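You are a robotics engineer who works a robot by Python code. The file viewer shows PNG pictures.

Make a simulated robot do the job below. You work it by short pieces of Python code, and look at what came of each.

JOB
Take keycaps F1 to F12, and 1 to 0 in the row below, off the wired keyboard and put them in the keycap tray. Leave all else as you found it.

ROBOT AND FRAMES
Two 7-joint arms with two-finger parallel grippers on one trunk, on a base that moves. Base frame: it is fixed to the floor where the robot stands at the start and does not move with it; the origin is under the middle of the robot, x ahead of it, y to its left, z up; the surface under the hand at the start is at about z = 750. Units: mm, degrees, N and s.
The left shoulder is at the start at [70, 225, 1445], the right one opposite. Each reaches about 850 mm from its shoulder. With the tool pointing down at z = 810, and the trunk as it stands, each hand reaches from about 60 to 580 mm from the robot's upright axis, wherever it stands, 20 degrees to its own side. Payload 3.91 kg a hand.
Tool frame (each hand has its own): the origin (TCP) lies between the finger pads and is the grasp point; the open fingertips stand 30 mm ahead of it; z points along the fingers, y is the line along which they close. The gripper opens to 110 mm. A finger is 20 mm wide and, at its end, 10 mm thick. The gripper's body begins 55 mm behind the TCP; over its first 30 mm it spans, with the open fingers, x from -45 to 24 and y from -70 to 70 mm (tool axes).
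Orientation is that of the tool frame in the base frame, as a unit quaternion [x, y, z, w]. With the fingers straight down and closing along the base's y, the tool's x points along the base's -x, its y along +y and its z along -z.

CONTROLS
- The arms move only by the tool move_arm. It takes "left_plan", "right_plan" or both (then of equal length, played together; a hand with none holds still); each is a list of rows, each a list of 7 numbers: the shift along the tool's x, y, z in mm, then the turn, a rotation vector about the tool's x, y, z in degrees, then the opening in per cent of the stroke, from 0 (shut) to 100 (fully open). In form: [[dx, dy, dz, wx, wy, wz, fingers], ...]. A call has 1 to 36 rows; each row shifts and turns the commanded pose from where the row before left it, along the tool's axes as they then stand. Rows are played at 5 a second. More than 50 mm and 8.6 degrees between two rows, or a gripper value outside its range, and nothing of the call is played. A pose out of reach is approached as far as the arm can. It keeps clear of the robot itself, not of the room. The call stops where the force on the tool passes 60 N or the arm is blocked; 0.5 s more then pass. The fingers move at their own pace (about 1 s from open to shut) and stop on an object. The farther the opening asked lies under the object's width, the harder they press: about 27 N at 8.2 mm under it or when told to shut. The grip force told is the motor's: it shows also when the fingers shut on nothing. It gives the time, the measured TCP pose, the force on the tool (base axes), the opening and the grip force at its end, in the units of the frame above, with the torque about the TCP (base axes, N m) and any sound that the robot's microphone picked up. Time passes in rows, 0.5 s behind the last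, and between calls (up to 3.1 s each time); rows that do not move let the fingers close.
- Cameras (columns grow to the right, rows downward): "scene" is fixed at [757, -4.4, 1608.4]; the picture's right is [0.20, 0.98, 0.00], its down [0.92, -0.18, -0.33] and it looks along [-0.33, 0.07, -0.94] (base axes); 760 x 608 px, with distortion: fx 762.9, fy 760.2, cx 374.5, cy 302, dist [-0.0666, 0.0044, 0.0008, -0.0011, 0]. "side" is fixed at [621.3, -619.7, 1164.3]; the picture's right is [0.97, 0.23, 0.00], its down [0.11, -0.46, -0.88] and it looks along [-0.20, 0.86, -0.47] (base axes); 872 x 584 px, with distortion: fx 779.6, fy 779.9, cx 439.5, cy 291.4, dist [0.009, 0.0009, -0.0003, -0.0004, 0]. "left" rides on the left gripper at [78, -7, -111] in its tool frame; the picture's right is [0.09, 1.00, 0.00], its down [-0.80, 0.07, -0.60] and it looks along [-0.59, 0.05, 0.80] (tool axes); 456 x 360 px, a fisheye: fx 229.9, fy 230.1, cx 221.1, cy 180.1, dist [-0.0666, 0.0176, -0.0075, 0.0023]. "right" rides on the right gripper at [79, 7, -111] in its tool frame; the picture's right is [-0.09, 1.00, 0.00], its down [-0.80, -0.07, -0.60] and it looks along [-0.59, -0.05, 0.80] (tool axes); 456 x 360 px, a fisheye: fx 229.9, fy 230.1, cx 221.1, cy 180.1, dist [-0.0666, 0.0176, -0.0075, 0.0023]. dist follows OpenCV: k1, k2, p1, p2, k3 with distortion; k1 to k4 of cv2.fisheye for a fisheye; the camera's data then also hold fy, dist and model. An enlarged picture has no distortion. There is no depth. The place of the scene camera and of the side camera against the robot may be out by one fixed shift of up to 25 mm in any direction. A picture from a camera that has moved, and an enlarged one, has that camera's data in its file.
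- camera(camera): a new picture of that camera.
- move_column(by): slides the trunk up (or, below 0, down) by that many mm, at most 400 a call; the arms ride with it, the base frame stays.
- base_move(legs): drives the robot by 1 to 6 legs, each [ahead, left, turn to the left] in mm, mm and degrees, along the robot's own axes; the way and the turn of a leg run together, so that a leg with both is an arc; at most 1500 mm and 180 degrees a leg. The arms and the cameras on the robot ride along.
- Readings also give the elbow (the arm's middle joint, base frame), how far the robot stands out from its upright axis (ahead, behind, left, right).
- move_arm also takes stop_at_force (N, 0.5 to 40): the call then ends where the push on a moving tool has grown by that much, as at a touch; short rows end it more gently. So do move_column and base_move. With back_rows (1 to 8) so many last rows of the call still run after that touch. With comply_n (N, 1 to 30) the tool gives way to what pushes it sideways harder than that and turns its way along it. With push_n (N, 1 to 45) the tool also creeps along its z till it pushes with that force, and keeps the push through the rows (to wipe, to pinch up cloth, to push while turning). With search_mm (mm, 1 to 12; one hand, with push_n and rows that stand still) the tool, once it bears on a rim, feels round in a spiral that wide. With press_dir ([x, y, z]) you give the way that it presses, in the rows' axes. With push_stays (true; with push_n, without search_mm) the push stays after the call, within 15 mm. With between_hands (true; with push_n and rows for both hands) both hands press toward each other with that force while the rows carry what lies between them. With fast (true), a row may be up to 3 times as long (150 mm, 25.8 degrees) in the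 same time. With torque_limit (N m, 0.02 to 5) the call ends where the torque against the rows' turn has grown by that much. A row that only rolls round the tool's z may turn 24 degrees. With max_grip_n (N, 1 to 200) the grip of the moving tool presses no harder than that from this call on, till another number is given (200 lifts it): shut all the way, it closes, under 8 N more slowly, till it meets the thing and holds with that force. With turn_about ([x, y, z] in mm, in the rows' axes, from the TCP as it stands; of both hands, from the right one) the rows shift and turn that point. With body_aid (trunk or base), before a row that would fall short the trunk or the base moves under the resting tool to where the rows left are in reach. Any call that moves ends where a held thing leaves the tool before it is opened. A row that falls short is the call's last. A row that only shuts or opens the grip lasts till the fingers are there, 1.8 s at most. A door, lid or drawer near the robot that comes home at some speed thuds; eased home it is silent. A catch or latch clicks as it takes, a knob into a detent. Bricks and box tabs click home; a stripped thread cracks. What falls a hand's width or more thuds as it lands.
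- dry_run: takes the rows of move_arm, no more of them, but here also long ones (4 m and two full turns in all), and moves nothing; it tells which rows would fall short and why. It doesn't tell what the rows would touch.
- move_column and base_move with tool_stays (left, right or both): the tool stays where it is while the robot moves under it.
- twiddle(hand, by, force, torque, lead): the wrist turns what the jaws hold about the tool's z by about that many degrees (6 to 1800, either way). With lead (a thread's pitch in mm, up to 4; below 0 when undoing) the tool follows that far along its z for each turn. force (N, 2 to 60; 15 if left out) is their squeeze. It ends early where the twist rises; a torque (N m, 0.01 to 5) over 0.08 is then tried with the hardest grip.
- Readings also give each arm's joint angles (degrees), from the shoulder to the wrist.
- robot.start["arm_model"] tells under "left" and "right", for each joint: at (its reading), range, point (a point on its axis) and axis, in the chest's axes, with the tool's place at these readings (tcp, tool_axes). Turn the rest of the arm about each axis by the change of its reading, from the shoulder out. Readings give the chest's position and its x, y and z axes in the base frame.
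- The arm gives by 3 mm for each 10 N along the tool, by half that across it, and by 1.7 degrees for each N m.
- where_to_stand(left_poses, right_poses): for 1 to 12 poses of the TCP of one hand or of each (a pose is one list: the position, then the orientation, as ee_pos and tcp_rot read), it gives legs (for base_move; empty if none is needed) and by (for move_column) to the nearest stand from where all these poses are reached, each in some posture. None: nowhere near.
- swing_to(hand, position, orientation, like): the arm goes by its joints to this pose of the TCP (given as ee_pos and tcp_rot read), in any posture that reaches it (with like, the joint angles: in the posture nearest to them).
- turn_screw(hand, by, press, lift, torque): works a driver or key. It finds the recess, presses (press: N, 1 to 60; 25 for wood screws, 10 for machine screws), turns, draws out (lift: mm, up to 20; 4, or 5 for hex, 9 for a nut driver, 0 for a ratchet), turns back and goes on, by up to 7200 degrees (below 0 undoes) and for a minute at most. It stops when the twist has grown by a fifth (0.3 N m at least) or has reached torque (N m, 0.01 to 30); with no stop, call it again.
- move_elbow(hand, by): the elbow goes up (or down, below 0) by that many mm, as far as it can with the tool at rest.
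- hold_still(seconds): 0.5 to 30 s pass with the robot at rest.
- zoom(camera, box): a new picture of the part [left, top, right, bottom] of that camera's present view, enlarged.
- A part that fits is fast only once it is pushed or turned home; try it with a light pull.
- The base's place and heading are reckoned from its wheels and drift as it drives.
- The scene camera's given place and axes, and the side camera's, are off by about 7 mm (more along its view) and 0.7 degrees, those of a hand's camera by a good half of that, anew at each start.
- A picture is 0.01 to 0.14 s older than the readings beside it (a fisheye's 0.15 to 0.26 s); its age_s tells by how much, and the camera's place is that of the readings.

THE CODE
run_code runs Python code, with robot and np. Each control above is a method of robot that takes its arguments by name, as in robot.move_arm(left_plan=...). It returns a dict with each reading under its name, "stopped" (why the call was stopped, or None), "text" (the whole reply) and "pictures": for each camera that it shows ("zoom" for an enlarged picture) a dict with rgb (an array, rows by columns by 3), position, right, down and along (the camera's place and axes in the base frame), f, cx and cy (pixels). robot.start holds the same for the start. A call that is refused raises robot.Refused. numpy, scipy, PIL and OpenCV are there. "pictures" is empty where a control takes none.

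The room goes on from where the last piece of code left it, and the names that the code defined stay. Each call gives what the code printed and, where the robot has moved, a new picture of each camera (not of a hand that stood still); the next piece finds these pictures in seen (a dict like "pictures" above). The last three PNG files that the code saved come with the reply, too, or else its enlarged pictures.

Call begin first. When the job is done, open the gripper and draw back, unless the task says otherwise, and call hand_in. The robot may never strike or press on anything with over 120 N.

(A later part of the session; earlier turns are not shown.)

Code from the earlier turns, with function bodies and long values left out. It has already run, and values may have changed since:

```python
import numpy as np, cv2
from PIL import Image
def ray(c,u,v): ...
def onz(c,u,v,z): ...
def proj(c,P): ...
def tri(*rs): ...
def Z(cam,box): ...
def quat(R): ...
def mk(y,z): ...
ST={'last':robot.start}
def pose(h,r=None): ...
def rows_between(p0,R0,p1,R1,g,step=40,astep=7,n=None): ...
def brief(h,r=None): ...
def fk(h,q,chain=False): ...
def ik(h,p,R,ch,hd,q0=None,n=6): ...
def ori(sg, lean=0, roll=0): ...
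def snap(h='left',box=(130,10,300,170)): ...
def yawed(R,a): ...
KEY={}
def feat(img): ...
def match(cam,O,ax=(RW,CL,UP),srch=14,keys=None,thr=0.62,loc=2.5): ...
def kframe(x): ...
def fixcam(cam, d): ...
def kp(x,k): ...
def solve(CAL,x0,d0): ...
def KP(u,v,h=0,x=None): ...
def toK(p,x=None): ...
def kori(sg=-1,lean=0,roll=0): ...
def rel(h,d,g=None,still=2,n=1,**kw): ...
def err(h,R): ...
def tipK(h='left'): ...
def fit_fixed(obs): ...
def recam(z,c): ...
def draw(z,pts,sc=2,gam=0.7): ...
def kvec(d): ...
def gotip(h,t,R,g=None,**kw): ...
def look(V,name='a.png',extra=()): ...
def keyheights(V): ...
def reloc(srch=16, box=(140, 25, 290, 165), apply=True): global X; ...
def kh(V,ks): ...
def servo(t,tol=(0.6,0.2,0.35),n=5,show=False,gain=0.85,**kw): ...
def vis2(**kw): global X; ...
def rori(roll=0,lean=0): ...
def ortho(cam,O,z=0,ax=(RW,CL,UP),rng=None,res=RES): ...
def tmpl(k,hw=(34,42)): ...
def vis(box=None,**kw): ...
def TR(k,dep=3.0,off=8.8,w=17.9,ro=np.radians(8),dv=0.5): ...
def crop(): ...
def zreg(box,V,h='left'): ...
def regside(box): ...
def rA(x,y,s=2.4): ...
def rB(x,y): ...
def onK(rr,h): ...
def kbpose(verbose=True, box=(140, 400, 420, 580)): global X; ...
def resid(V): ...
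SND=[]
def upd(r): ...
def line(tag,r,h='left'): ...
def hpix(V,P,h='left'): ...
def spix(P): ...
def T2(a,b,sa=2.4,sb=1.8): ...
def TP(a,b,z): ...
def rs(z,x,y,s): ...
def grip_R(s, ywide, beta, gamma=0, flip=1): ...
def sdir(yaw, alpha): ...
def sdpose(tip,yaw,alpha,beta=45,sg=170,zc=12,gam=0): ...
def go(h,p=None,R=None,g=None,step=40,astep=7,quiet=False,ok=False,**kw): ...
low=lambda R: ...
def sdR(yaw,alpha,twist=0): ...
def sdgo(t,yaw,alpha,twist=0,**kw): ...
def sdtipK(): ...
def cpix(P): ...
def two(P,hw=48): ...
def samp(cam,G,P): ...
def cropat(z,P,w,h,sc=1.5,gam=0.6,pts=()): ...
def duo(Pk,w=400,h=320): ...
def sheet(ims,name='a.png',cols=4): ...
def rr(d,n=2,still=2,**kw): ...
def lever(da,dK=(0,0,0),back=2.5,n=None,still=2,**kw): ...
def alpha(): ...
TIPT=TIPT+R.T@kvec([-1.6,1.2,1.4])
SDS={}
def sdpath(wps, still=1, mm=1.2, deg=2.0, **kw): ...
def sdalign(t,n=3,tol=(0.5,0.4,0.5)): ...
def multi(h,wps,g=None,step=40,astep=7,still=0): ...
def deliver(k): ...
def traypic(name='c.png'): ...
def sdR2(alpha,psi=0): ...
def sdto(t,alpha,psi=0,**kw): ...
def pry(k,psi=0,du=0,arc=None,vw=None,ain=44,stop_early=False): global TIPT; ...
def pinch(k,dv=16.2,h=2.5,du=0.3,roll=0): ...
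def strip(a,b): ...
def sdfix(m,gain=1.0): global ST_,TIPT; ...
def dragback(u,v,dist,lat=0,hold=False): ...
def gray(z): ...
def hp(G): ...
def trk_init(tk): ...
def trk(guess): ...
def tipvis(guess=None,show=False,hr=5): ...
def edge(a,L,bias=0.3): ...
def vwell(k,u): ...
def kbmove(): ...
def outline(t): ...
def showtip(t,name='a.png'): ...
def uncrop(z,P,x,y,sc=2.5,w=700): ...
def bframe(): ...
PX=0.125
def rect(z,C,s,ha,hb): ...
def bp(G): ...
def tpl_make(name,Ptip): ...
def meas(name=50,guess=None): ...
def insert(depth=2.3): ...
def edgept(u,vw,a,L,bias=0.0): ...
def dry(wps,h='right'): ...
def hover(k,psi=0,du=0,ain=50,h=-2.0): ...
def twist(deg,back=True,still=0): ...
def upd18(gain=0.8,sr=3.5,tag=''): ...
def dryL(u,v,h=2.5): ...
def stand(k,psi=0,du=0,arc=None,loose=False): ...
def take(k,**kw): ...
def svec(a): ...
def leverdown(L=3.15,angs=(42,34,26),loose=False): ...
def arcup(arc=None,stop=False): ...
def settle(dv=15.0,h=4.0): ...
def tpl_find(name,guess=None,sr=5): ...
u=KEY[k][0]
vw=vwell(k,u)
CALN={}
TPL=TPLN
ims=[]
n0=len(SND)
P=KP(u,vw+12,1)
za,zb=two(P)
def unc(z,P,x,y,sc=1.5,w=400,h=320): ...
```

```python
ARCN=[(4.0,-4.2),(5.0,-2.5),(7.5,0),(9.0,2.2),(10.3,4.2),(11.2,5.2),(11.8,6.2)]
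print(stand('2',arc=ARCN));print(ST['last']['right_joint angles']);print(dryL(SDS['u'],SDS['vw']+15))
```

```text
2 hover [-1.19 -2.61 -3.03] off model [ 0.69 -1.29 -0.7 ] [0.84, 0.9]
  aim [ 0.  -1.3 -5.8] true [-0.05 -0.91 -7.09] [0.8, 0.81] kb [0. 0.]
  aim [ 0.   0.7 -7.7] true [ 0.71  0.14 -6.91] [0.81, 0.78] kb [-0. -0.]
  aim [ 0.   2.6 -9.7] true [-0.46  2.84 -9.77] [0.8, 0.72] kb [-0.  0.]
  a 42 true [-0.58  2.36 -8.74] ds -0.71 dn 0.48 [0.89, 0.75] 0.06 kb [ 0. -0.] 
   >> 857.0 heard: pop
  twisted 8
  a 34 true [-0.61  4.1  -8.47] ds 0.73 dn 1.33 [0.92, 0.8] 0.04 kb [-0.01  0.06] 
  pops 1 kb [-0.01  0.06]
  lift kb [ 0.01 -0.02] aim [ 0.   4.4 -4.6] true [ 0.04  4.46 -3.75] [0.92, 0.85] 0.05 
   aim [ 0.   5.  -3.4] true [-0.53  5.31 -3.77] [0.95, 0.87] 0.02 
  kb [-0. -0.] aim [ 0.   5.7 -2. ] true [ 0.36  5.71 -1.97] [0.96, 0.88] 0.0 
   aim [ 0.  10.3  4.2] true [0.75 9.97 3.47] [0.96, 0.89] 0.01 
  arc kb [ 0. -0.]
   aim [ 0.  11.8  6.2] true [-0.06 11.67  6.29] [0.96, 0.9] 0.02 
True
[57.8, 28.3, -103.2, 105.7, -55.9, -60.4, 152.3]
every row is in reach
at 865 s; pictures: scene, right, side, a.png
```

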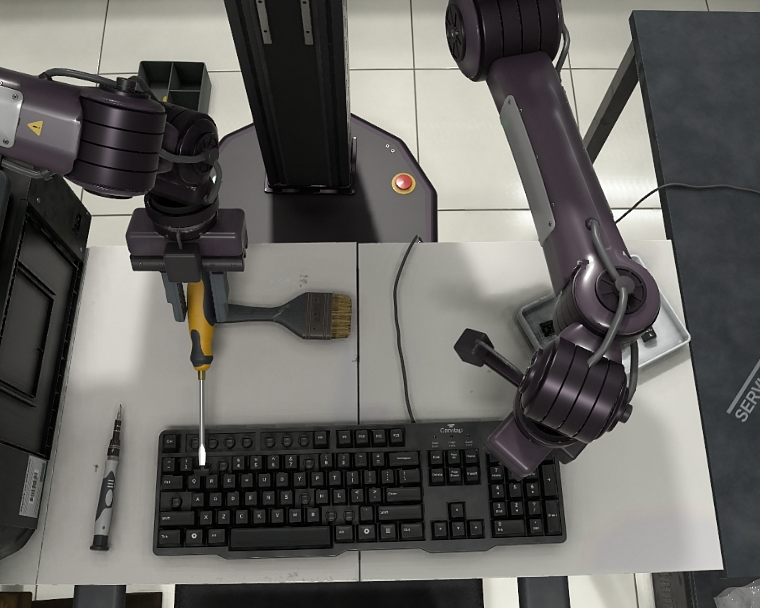

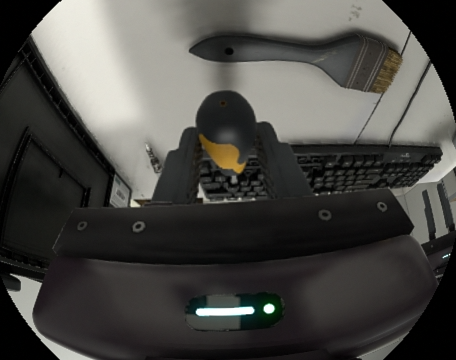

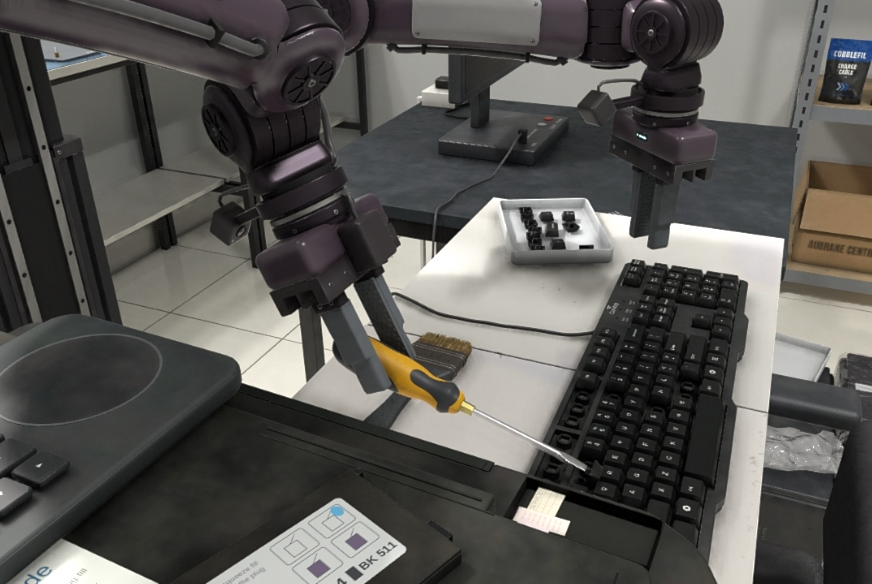

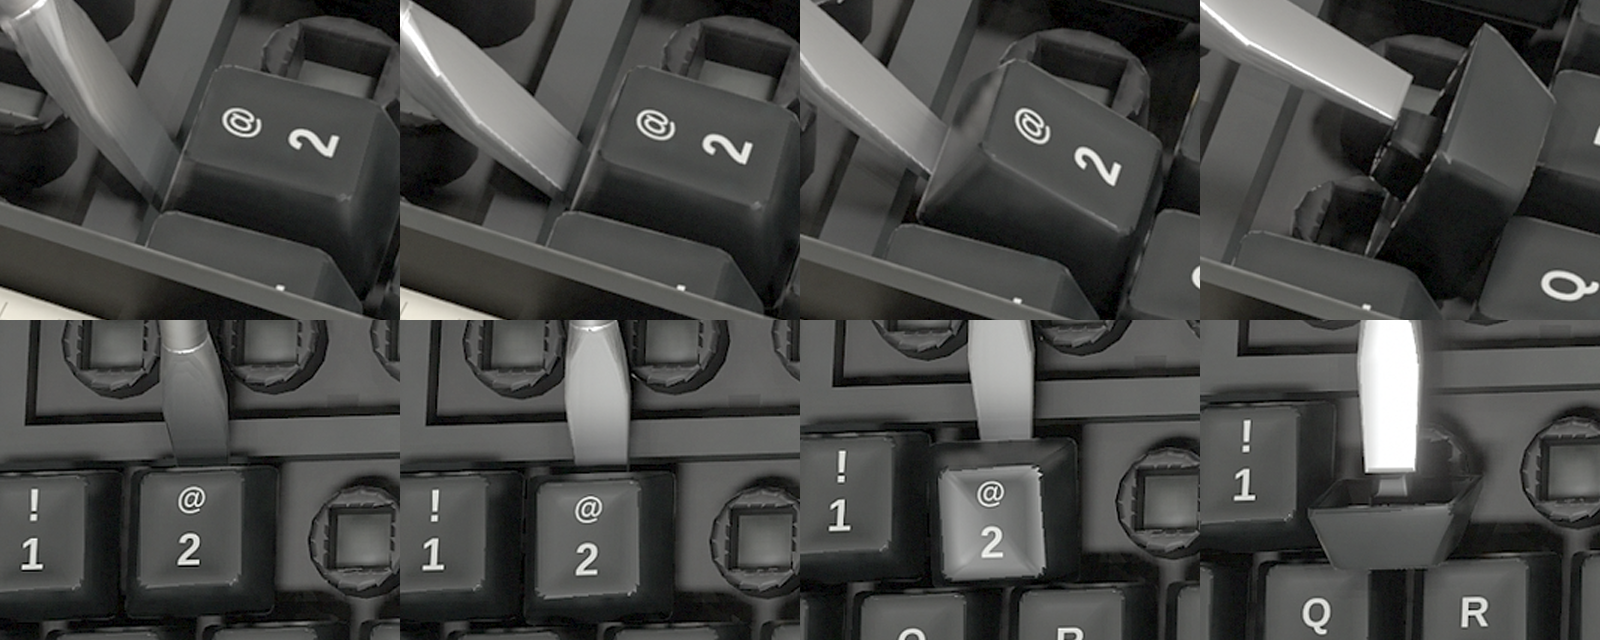

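```python
take('2',dv=15.0,h=2.5,du=0.5)
PROF={}
for a_,c in CALN.items():
    s=c['f'][0];G,b=rect(c['z'][1],c['Pt']-s*46,s,7,4.0);PROF[a_]=G.mean(0).astype(np.float32)
tpl_find_full=tpl_find
def tpl_find_shaft(name,guess=None,sr=5):
    s,y,n=bframe();p,R=pose('right');P0=p+R@TIPT if guess is None else KP(*guess);C=P0-s*17
    za,zb=two(P0-s*22);T=TPL[name][0]
    G,b=rect(za,C,s,7.5+sr+2,3.6+sr+2);H=bp(G)[16:-16,16:-16];M=cv2.matchTemplate(H,T,cv2.TM_CCOEFF_NORMED)
    iy,ix=np.unravel_index(np.argmax(M),M.shape);q0=float(M[iy,ix])
    Q=C+((iy+16+(T.shape[0]-1)/2)*PX-(7.5+sr+2))*s+((ix+16+(T.shape[1]-1)/2)*PX-(3.6+sr+2))*b
    C2=P0-s*46;G,b2=rect(zb,C2,s,7,4.0+sr);pr=G.mean(0).astype(np.float32)
    M=cv2.matchTemplate(np.gradient(pr)[None].astype(np.float32),np.gradient(PROF[name])[None].astype(np.float32),cv2.TM_CCOEFF_NORMED)[0];i=int(np.argmax(M))
    Q2=C2+(i*PX-sr)*b2;nn=np.cross(Q2-np.array(zb['position']),s);d=Q-np.array(za['position'])
    Cn=Q+d*((Q2-Q)@nn)/(d@nn);return toK(Cn+s*17),[round(q0,2),round(float(M[i]),2)],0.0
k='1';kbpose(False);u=KEY[k][0]+1.5;vw=vwell(k,u)
for a_ in (18,26,34,42,50):
    sdto([u,vw-6,12],a_,step=20,astep=4);rel('right',[0,0,0],still=2)
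    print(a_,tpl_find_full(a_),tpl_find_shaft(a_),ST['last']['right_joint angles'])
print(dryL(KEY['1'][0],vw+15))
```

```text
2 tip [12.6  27.54  3.15] w 17.2 7.3
delivered 2 slot (78, 88) n 10
18 (array([-6.5 ,  6.58, 11.3 ]), [0.95, 0.84], 0.01) (array([-6.46,  6.5 , 11.2 ]), [0.95, 0.95], 0.0) [53.5, 34.3, -99.7, 110.9, -54.2, -63.8, 147.3]
26 (array([-2.39,  7.18, 12.15]), [0.92, 0.86], 0.0) (array([-2.25,  7.22, 12.09]), [0.92, 0.96], 0.0) [53.1, 31.6, -88.6, 108.6, -74.6, -53.5, 156.2]
34 (array([-5.94,  7.75, 10.87]), [0.88, 0.89], 0.01) (array([-5.88,  7.72, 10.84]), [0.87, 0.95], 0.0) [59.2, 29.2, -87.2, 104.6, -82.2, -40.0, 159.8]
42 (array([-3.64,  6.08, 11.65]), [0.86, 0.77], 0.01) (array([-3.55,  5.99, 11.85]), [0.87, 0.77], 0.0) [67.9, 26.7, -90.3, 99.6, -83.4, -24.5, 159.3]
50 (array([-6.05,  7.61, 11.26]), [0.75, 0.9], 0.02) (array([-6.09,  7.54, 11.22]), [0.73, 0.93], 0.0) [75.7, 23.1, -94.8, 90.7, -83.7, -9.4, 154.6]
left hand would fall short: row 11 (row 11: the arm would meet the robot's body; short by 9.0 mm and 0.0 degrees; the last pose is in reach with the trunk moved by -50.0 mm; with body_aid the robot looks for a place from which the rows are in reach)
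at 897 s; pictures: scene, right, side, b.png
```

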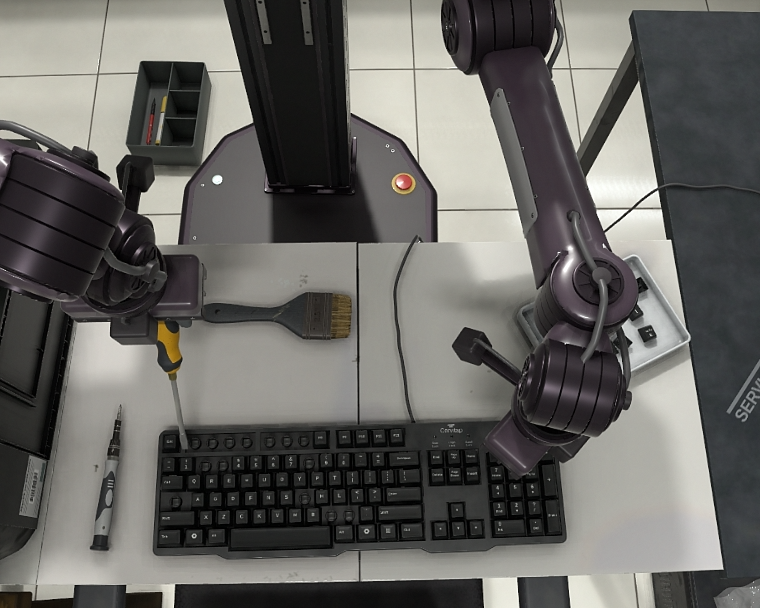

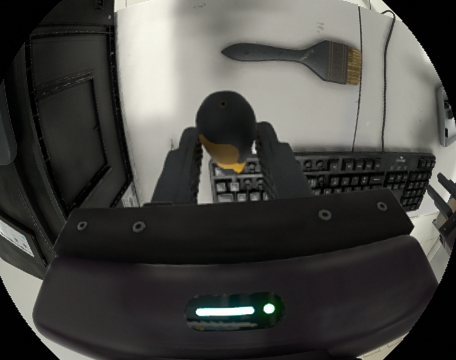

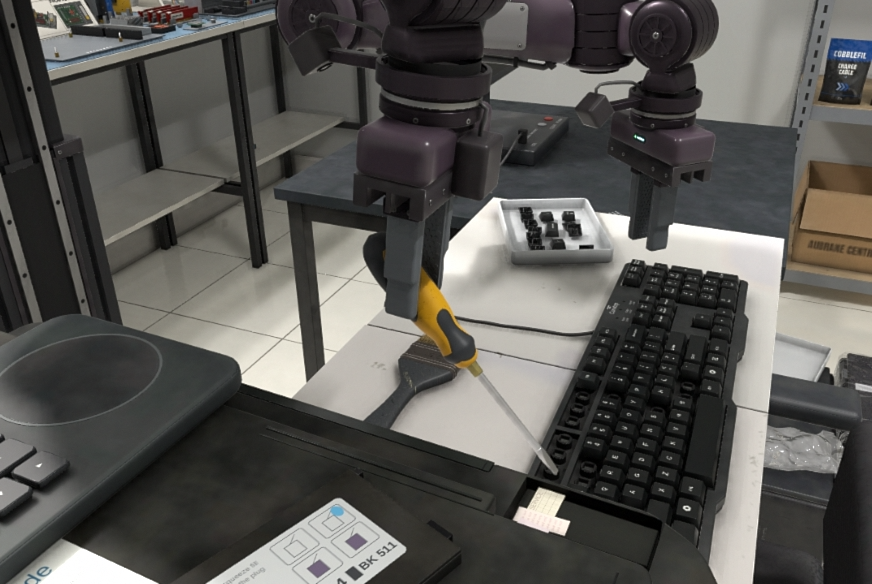

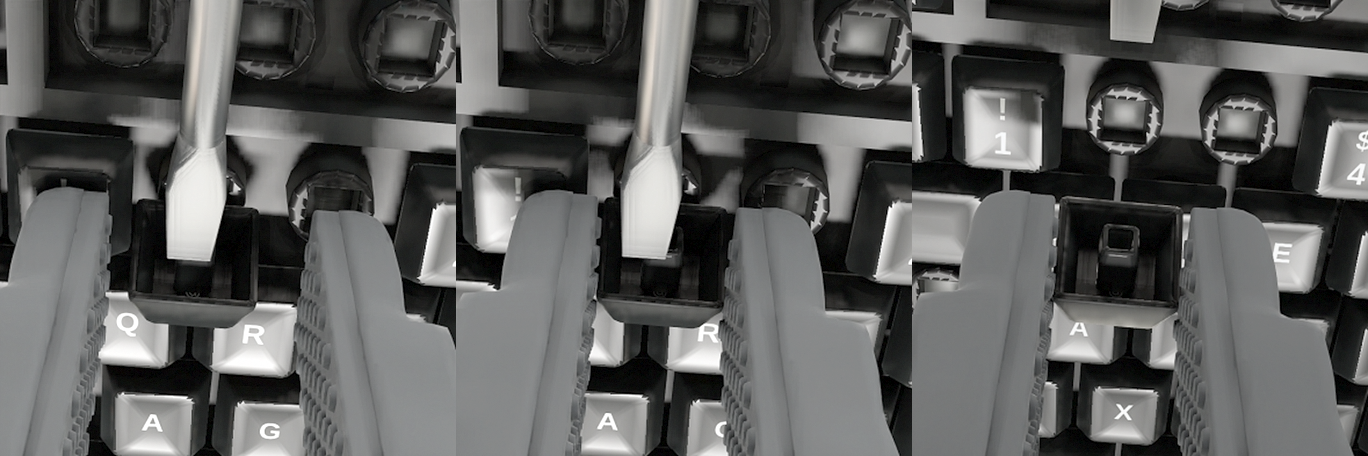

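```python
tpl_find=tpl_find_shaft
try: print(stand('1',du=1.0,arc=ARCN))
finally: tpl_find=tpl_find_full
print(ST['last']['right_joint angles'])
```

```text
1 hover [-0.14 -2.64 -1.55] off model [ 0.57  0.49 -1.47] [0.84, 0.94]
  aim [ 0.  -1.3 -5.8] true [ 0.63 -1.8  -5.21] [0.83, 0.93] kb [-0. -0.]
  aim [ 0.   0.7 -7.7] true [-0.23  0.78 -7.53] [0.81, 0.91] kb [0. 0.]
  aim [ 0.   2.6 -9.7] true [-0.38  2.93 -9.9 ] [0.76, 0.84] kb [-0.  0.]
  a 42 true [-0.51  2.57 -8.81] ds -0.51 dn 0.58 [0.89, 0.84] 0.0 kb [-0.  0.] 
   >> 907.8 heard: pop
  twisted 8
  a 34 true [ 0.19  4.04 -9.03] ds 0.99 dn 0.83 [0.94, 0.93] 0.0 kb [-0.07  0.66] 
  pops 1 kb [-0.07  0.66]
  lift kb [ 0.01 -0.03] aim [ 0.   4.4 -4.6] true [-0.09  3.43 -4.85] [0.95, 0.94] 0.0 
   aim [ 0.   5.  -3.4] true [ 0.5   5.61 -2.51] [0.96, 0.96] 0.0 
  kb [-0. -0.] aim [ 0.   5.7 -2. ] true [-0.6   4.87 -2.58] [0.96, 0.96] 0.0 
   aim [ 0.  10.3  4.2] true [ 0.04 10.7   4.38] [0.96, 0.95] 0.0 
  arc kb [0. 0.]
   aim [ 0.  11.8  6.2] true [ 0.75 12.13  6.1 ] [0.96, 0.97] 0.0 
True
[60.5, 31.3, -106.8, 107.6, -51.4, -58.7, 150.2]
at 916 s; pictures: scene, right, side, a.png
```

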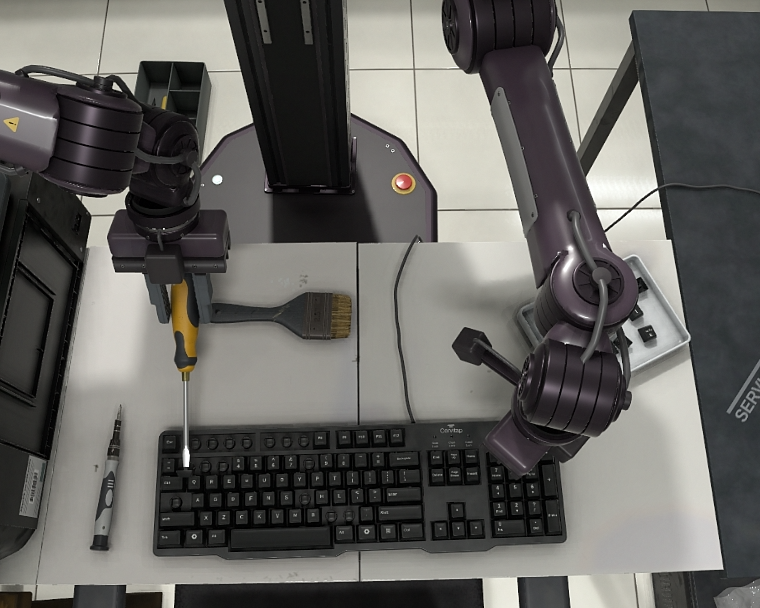

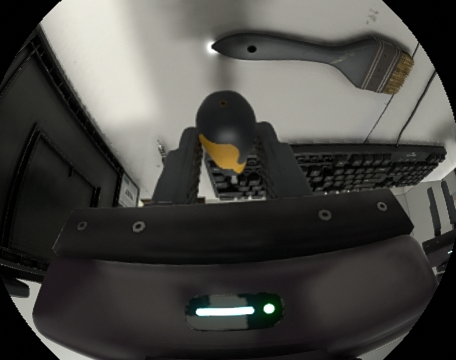

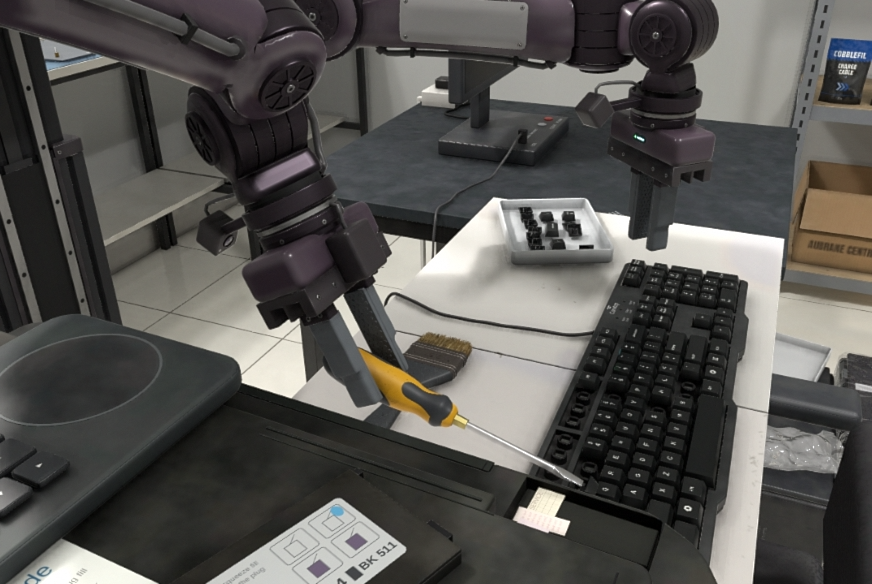

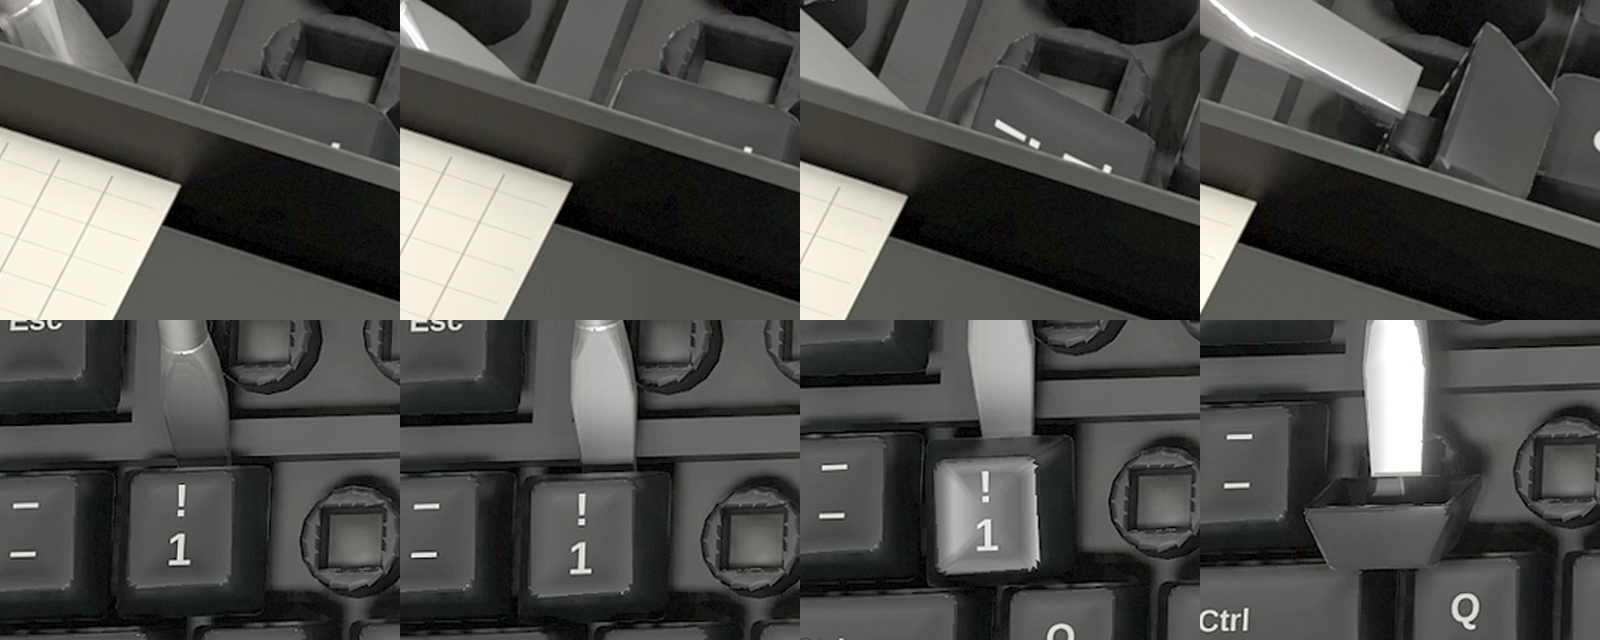

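```python
u,vw=SDS['u'],SDS['vw']
sdpath([(u,vw+2,9,18),(u,vw-20,20,18)],mm=3,still=0);sdto([u+10,vw-30,50],18,step=10)
r=upd(robot.move_column(by=-25));print(r['chest position'],sdtipK(),toK(pose('left')[0]),r['right_elbow']);SDS['t']=sdtipK()
print(dryL(KEY['1'][0],vw+15))
```

```text
[74.9, -13.2, 1298.7] [  2.82 -15.83  25.16] [350.45   8.77  46.54] [226.0, -418.5, 1089.0]
every row is in reach
at 921 s; pictures: scene, right, left, side
```

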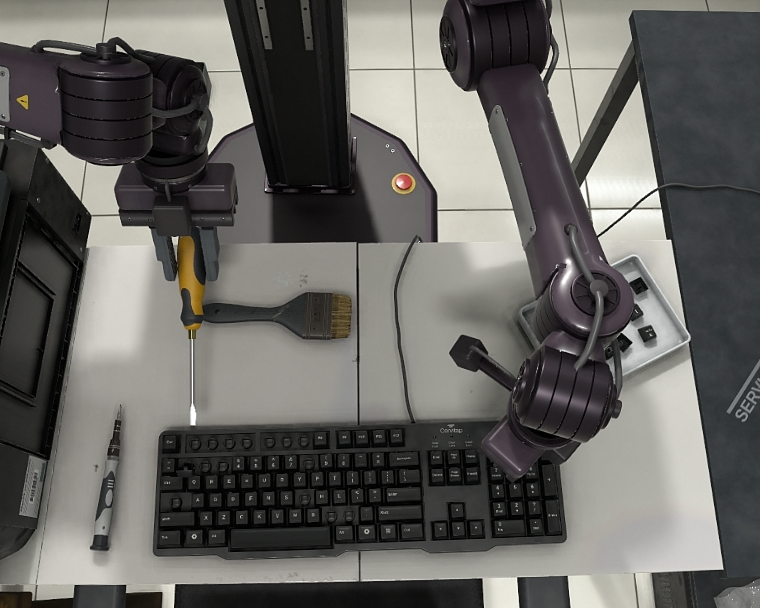

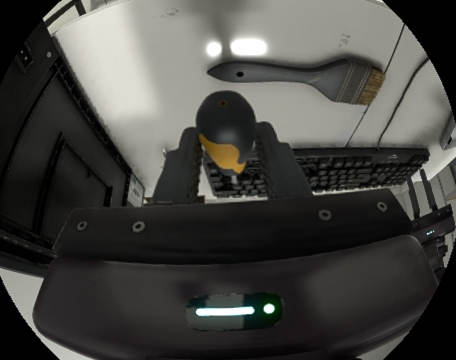

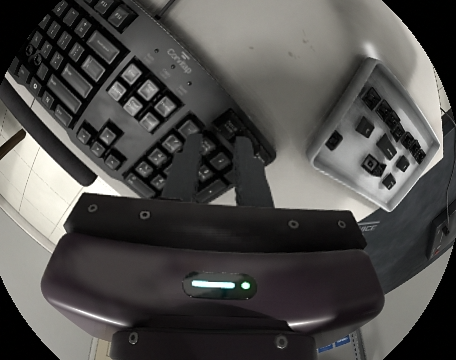

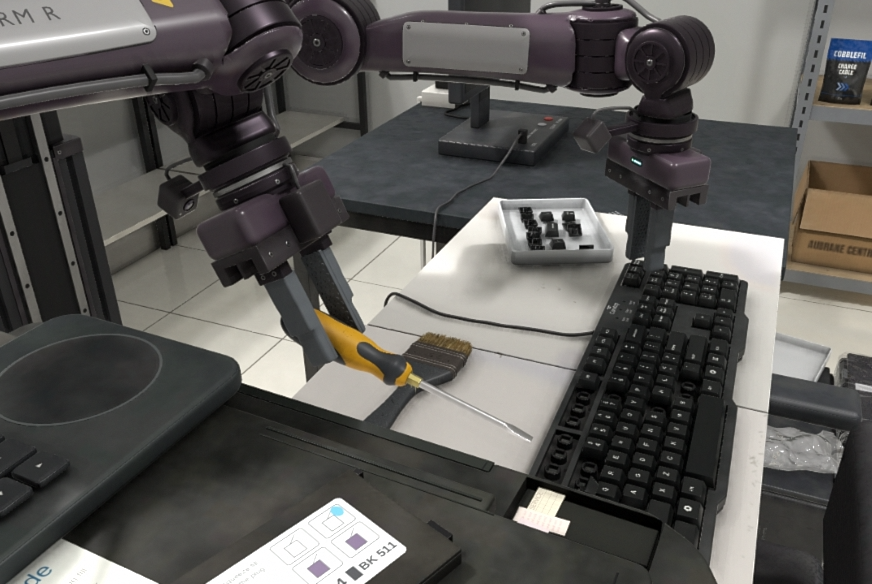

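```python
ims=pinch('1',dv=15.0,h=2.6,du=0.4);sheet(ims,'b.png',cols=3)
r=upd(robot.move_column(by=27));print(r['chest position'],r['left_gripper_width'],r['left_grasp_force'])
deliver('1');traypic('c.png');kbpose()
```

```text
1 tip [-5.07 28.61  2.23] w 17.4 3.4
[76.3, -15.9, 1327.0] 17.4 3.6
delivered 1 slot (58, 88) n 11
kb 44 [-0. -0. -0.] 0.19 off start [-3.61  8.11] [ -4.03 -10.14]
at 947 s; pictures: scene, right, left, side, b.png, c.png
```

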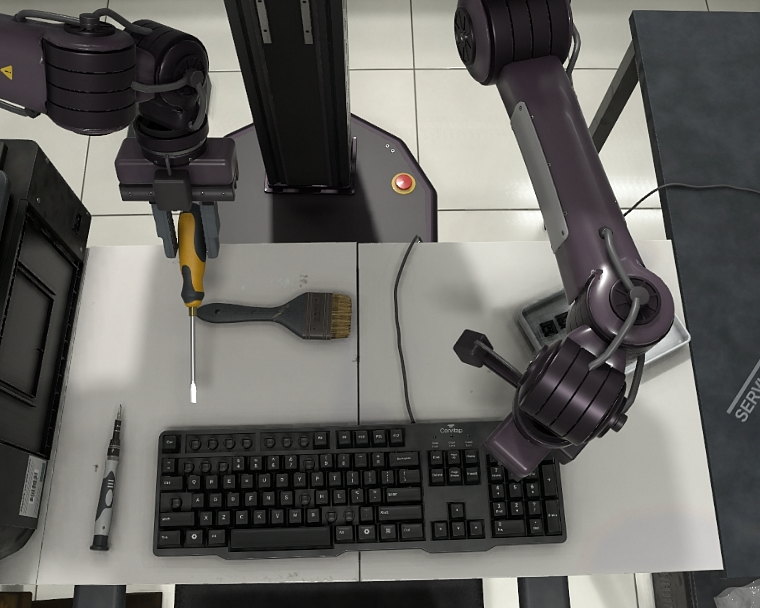

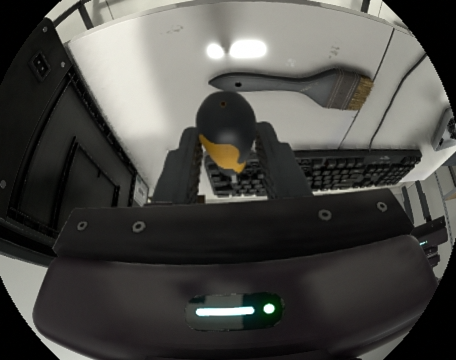

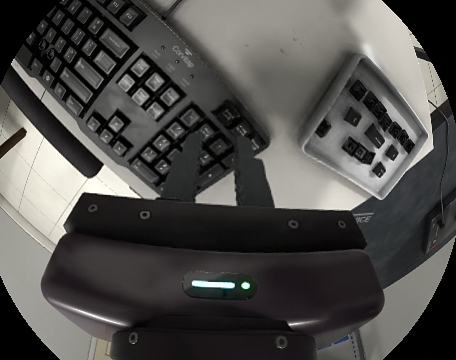

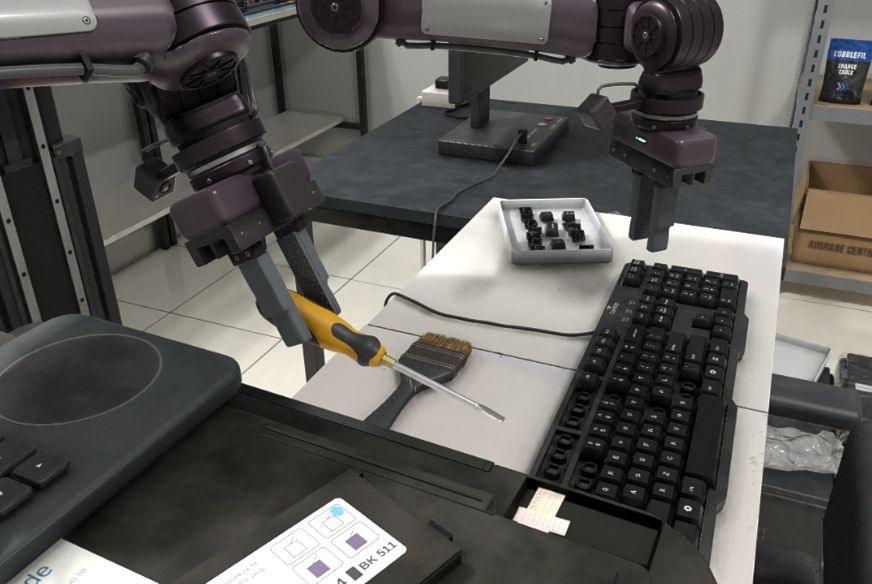

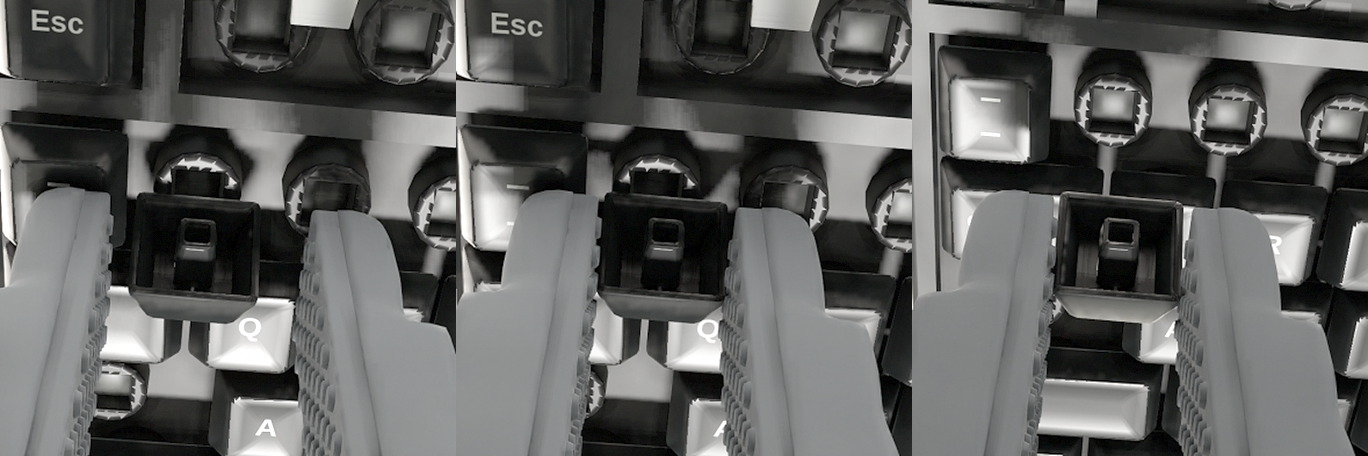

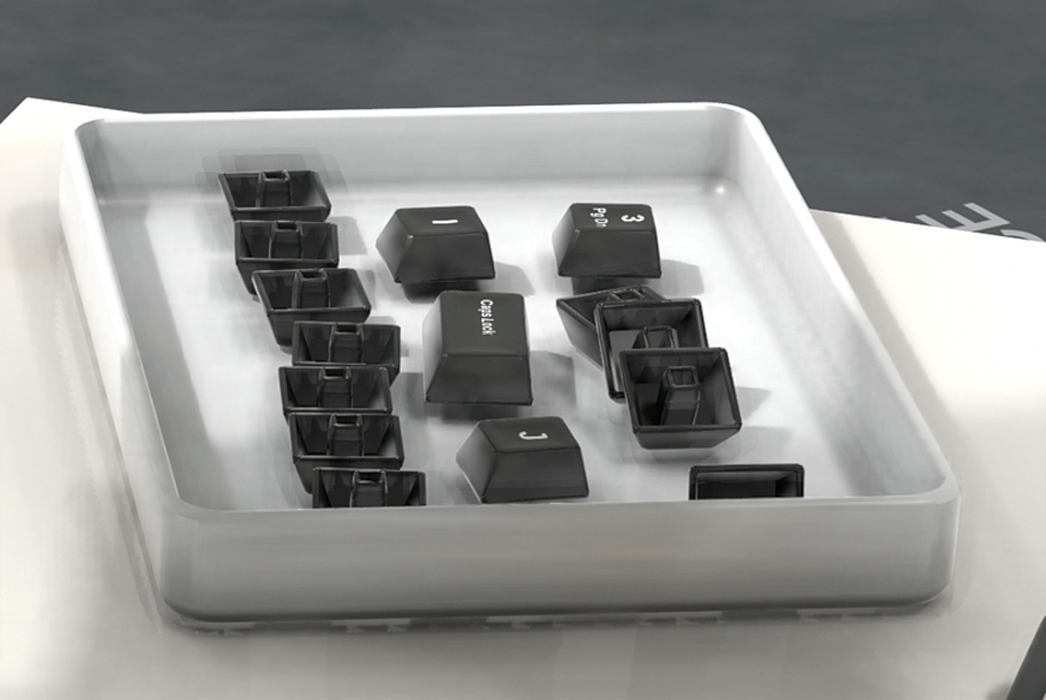

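```python
sdto([40,-10,20],35,step=20,astep=5)
print(stand('4',arc=ARCN));print(ST['last']['right_joint angles']);print(dryL(SDS['u'],SDS['vw']+15))
```

```text
!! ["right hand out of reach, approached as far as the arm can: row 4 (row 4: the arm would meet the robot's body; short by 9.0 mm and 3.0 degrees)"] [2.6, -7.9, -24.6, 102.9, -19.0, -112.2, 40.5]
Traceback (most recent call last):
  File "code101", line 24, in stand
    hover(k,psi,du);ims=[insert()]
    ~~~~~^^^^^^^^^^
  File "code97", line 16, in hover
    if abs(t0[0]-u)>3 or t0[2]>3: sdto([u,min(t0[1],vw-8),max(t0[2],8)],ain,psi,step=20,astep=5)
                                  ~~~~^^^^^^^^^^^^^^^^^^^^^^^^^^^^^^^^^^^^^^^^^^^^^^^^^^^^^^^^^^
  File "code70", line 9, in sdto
    R=sdR2(alpha,psi);r=go('right',KP(*t)-R@TIPT,R,quiet=True,**kw);SDS['t']=np.array(t,float);SDS['a']=alpha;return r
                        ~~^^^^^^^^^^^^^^^^^^^^^^^^^^^^^^^^^^^^^^^^^
  File "code49", line 7, in go
    if not ok: raise RuntimeError('short')
               ^^^^^^^^^^^^^^^^^^^^^^^^^^^
RuntimeError: short
at 951 s; pictures: scene, right, side, 1778_zoom.png
```

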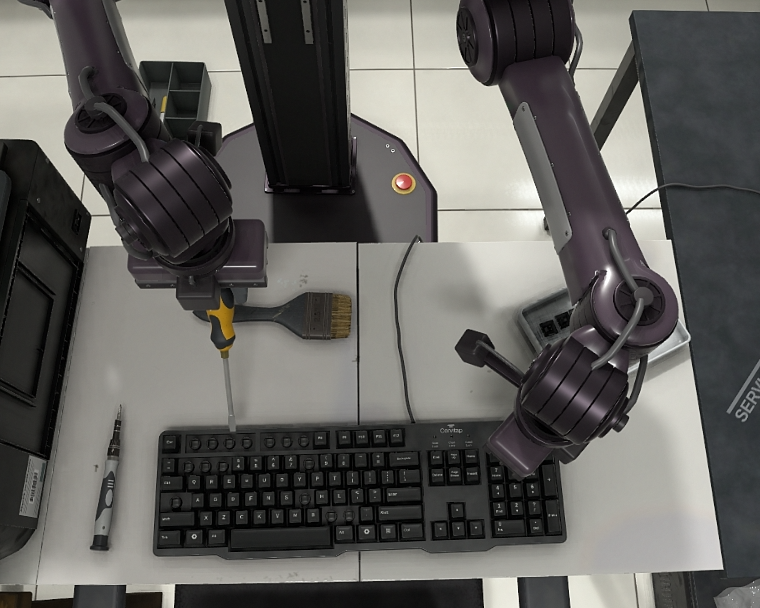

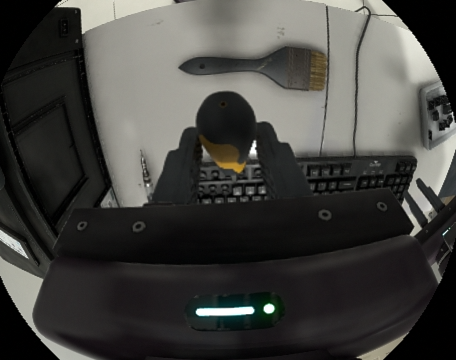

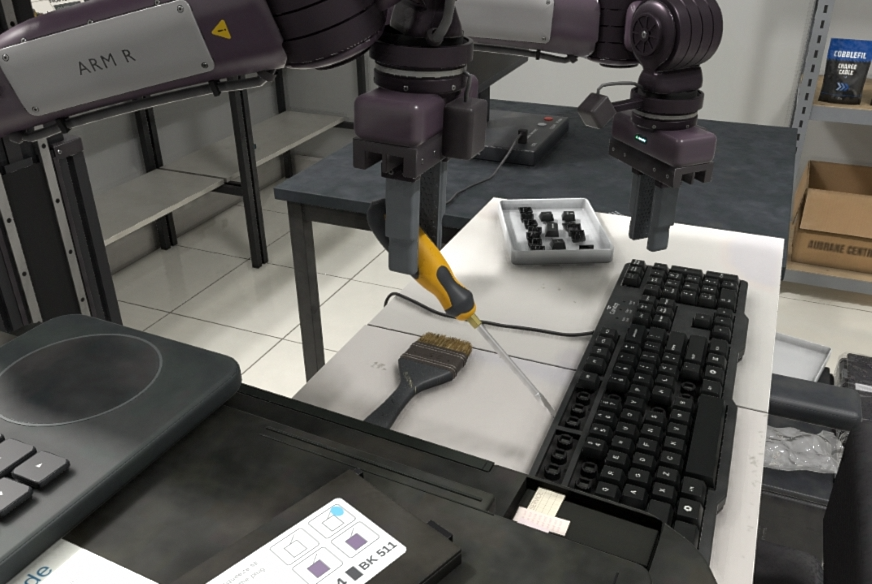

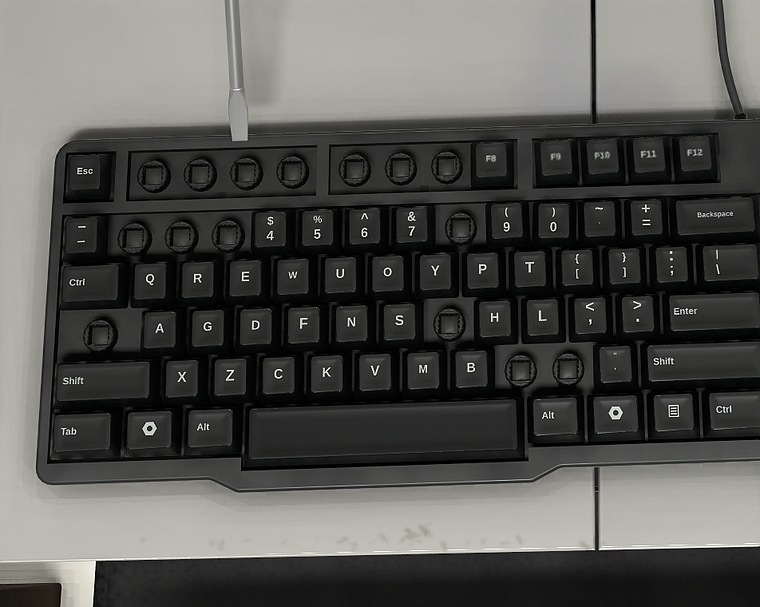

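```python
sdto([45,-15,35],18,step=20,astep=4);r=ST['last'];print(r['right_joint angles'],r['right_elbow'])
r=upd(robot.move_elbow(hand='right',by=100));print(r['right_joint angles'],r['right_elbow'],sdtipK(),r['stopped'])
print([l for l in r['text'].split('\n') if not l.startswith(('left_','right_','chest','stands','trunk','robot x'))])
```

```text
[18.9, 32.9, -73.6, 115.4, -9.6, -82.2, 83.4] [152.9, -411.6, 1082.9]
[54.6, 21.0, -98.3, 108.8, -78.5, -64.7, 173.2] [304.7, -384.4, 1158.4] [ 42.95 -13.12  33.4 ] None
['time: 955.4', 'right hand out of reach, approached as far as the arm can: row 1']
at 955 s; pictures: scene, right, side
```

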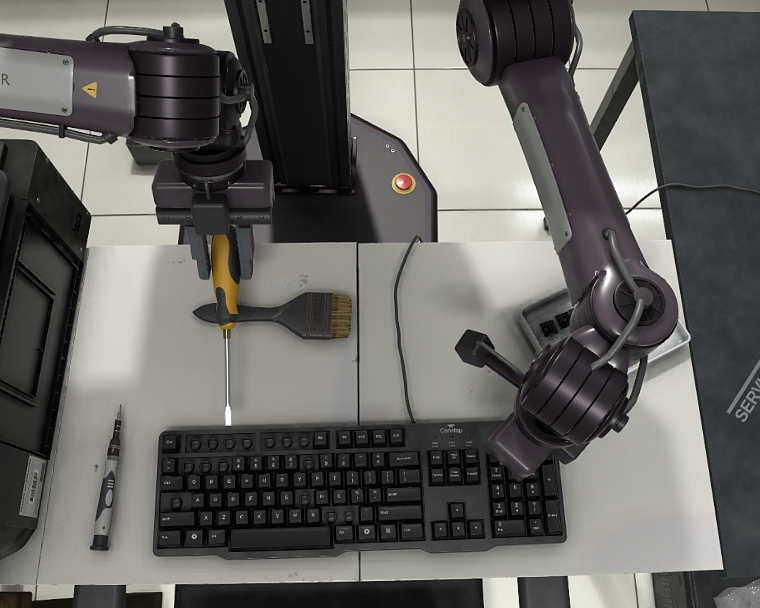

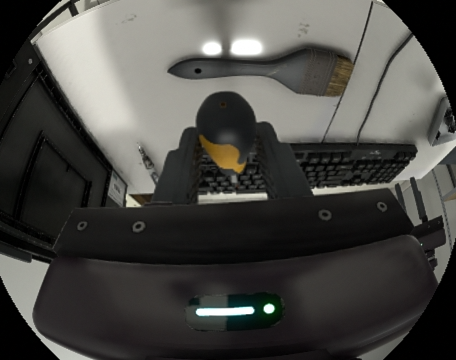

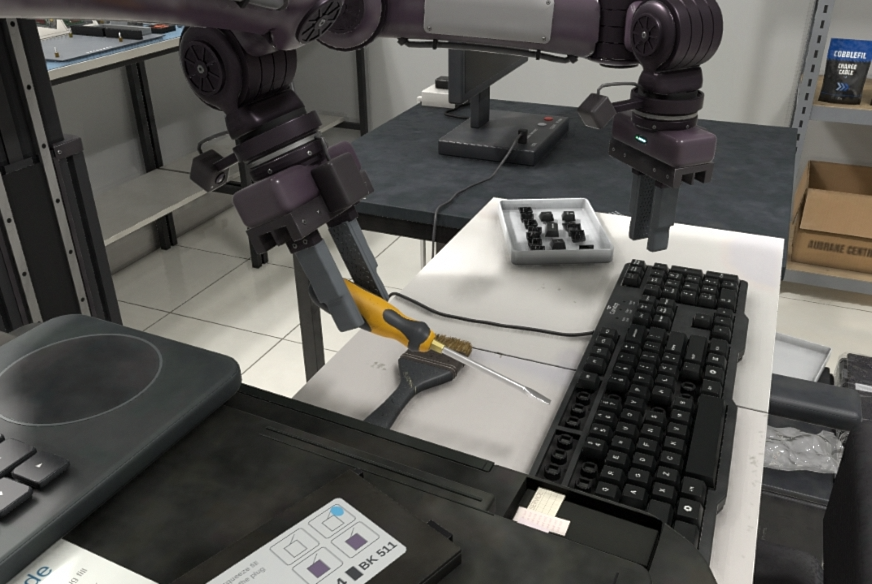

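```python
sdto([49,5,9],18,step=15);r=ST['last'];print(r['right_joint angles'],r['right_elbow'])
def drykey(k):
    uu=KEY[k][0];v=vwell(k,uu)
    return dry([((uu,v-8,9),SDS['a'],0),((uu,v-8,8),50,0),((uu,v+3,-10),50,0),((uu,v+3,-8),34,0),((uu,v+6,-2),18,0),((uu,v+14,4),18,0),((uu,v-8,9),18,0)])
for k in ['4','5','6','7','F8','9','F12']: print(k,drykey(k))
```

```text
[52.8, 21.6, -99.0, 103.6, -65.1, -65.2, 159.2] [297.5, -386.3, 1153.0]
4 every row is in reach
5 every row is in reach
6 every row is in reach
7 every row is in reach
F8 every row is in reach
9 every row is in reach
F12 right hand would fall short: row 10 (row 10: the arm would meet the robot's body; short by 11.0 mm and 0.0 degrees; another posture of the arm reaches the last pose; with body_aid the robot looks for a place from which the rows are in reach)
at 956 s; pictures: scene, right, side
```

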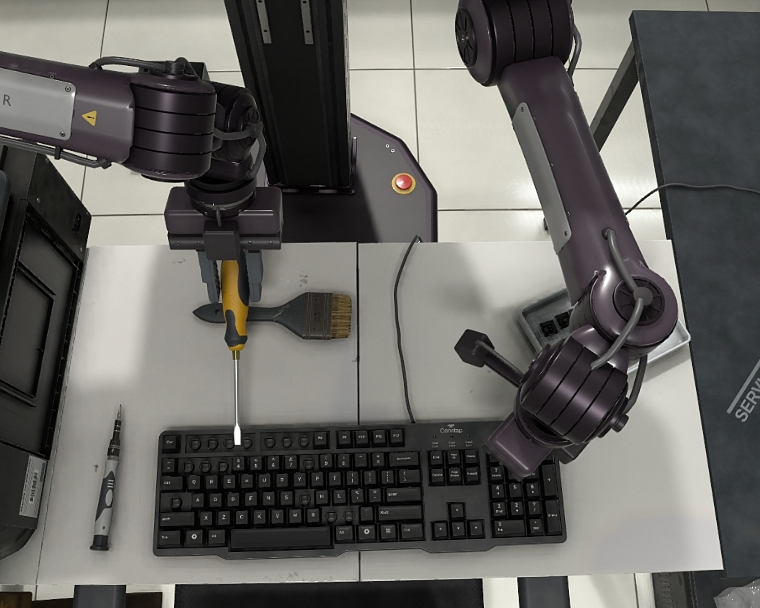

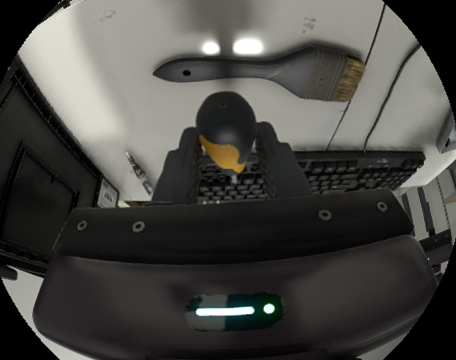

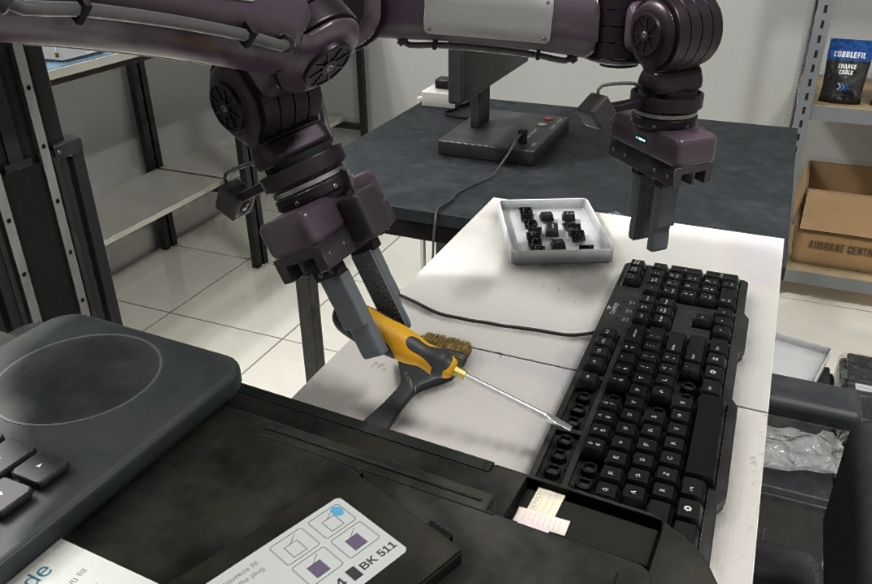

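```python
sdto([49,5,8],50,step=15,astep=3);print(ST['last']['right_joint angles'])
print(stand('4',arc=ARCN));print(ST['last']['right_joint angles']);print(dryL(SDS['u'],SDS['vw']+15))
```

```text
[74.5, 13.8, -94.8, 85.2, -83.6, -10.7, 159.0]
4 hover [ 0.15 -4.15 -2.54] off model [ 0.62  0.6  -1.32] [0.91, 0.92]
  aim [ 0.  -1.3 -5.8] true [-0.21 -0.79 -7.06] [0.82, 0.8] kb [ 0. -0.]
  aim [ 0.   0.7 -7.7] true [ 0.32  1.28 -8.27] [0.81, 0.76] kb [-0. -0.]
  aim [ 0.   2.6 -9.7] true [-0.46  2.8  -9.77] [0.77, 0.71] kb [0. 0.]
  a 42 true [-0.29  2.87 -9.22] ds -0.01 dn 0.47 [0.89, 0.74] 0.03 kb [-0.  0.] 
   >> 969.9 heard: pop
  twisted 8
  a 34 true [ 0.18  2.87 -7.89] ds -0.62 dn 1.12 [0.92, 0.86] 0.01 kb [0.01 0.03] 
  pops 1 kb [0.01 0.03]
  lift kb [ 0.01 -0.01] aim [ 0.   4.4 -4.6] true [-0.04  4.66 -4.92] [0.92, 0.85] 0.01 
   aim [ 0.   5.  -3.4] true [ 0.77  4.24 -2.87] [0.94, 0.89] 0.01 
  kb [ 0. -0.] aim [ 0.   5.7 -2. ] true [-0.28  5.91 -2.83] [0.95, 0.88] 0.01 
   aim [ 0.  10.3  4.2] true [-0.3  10.98  4.32] [0.96, 0.84] 0.01 
  arc kb [-0.06  0.47]
   aim [ 0.  11.8  6.2] true [ 0.77 11.74  5.37] [0.96, 0.84] 0.07 
True
[50.4, 22.5, -95.4, 100.3, -59.2, -65.2, 149.7]
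every row is in reach
at 979 s; pictures: scene, right, side, a.png
```

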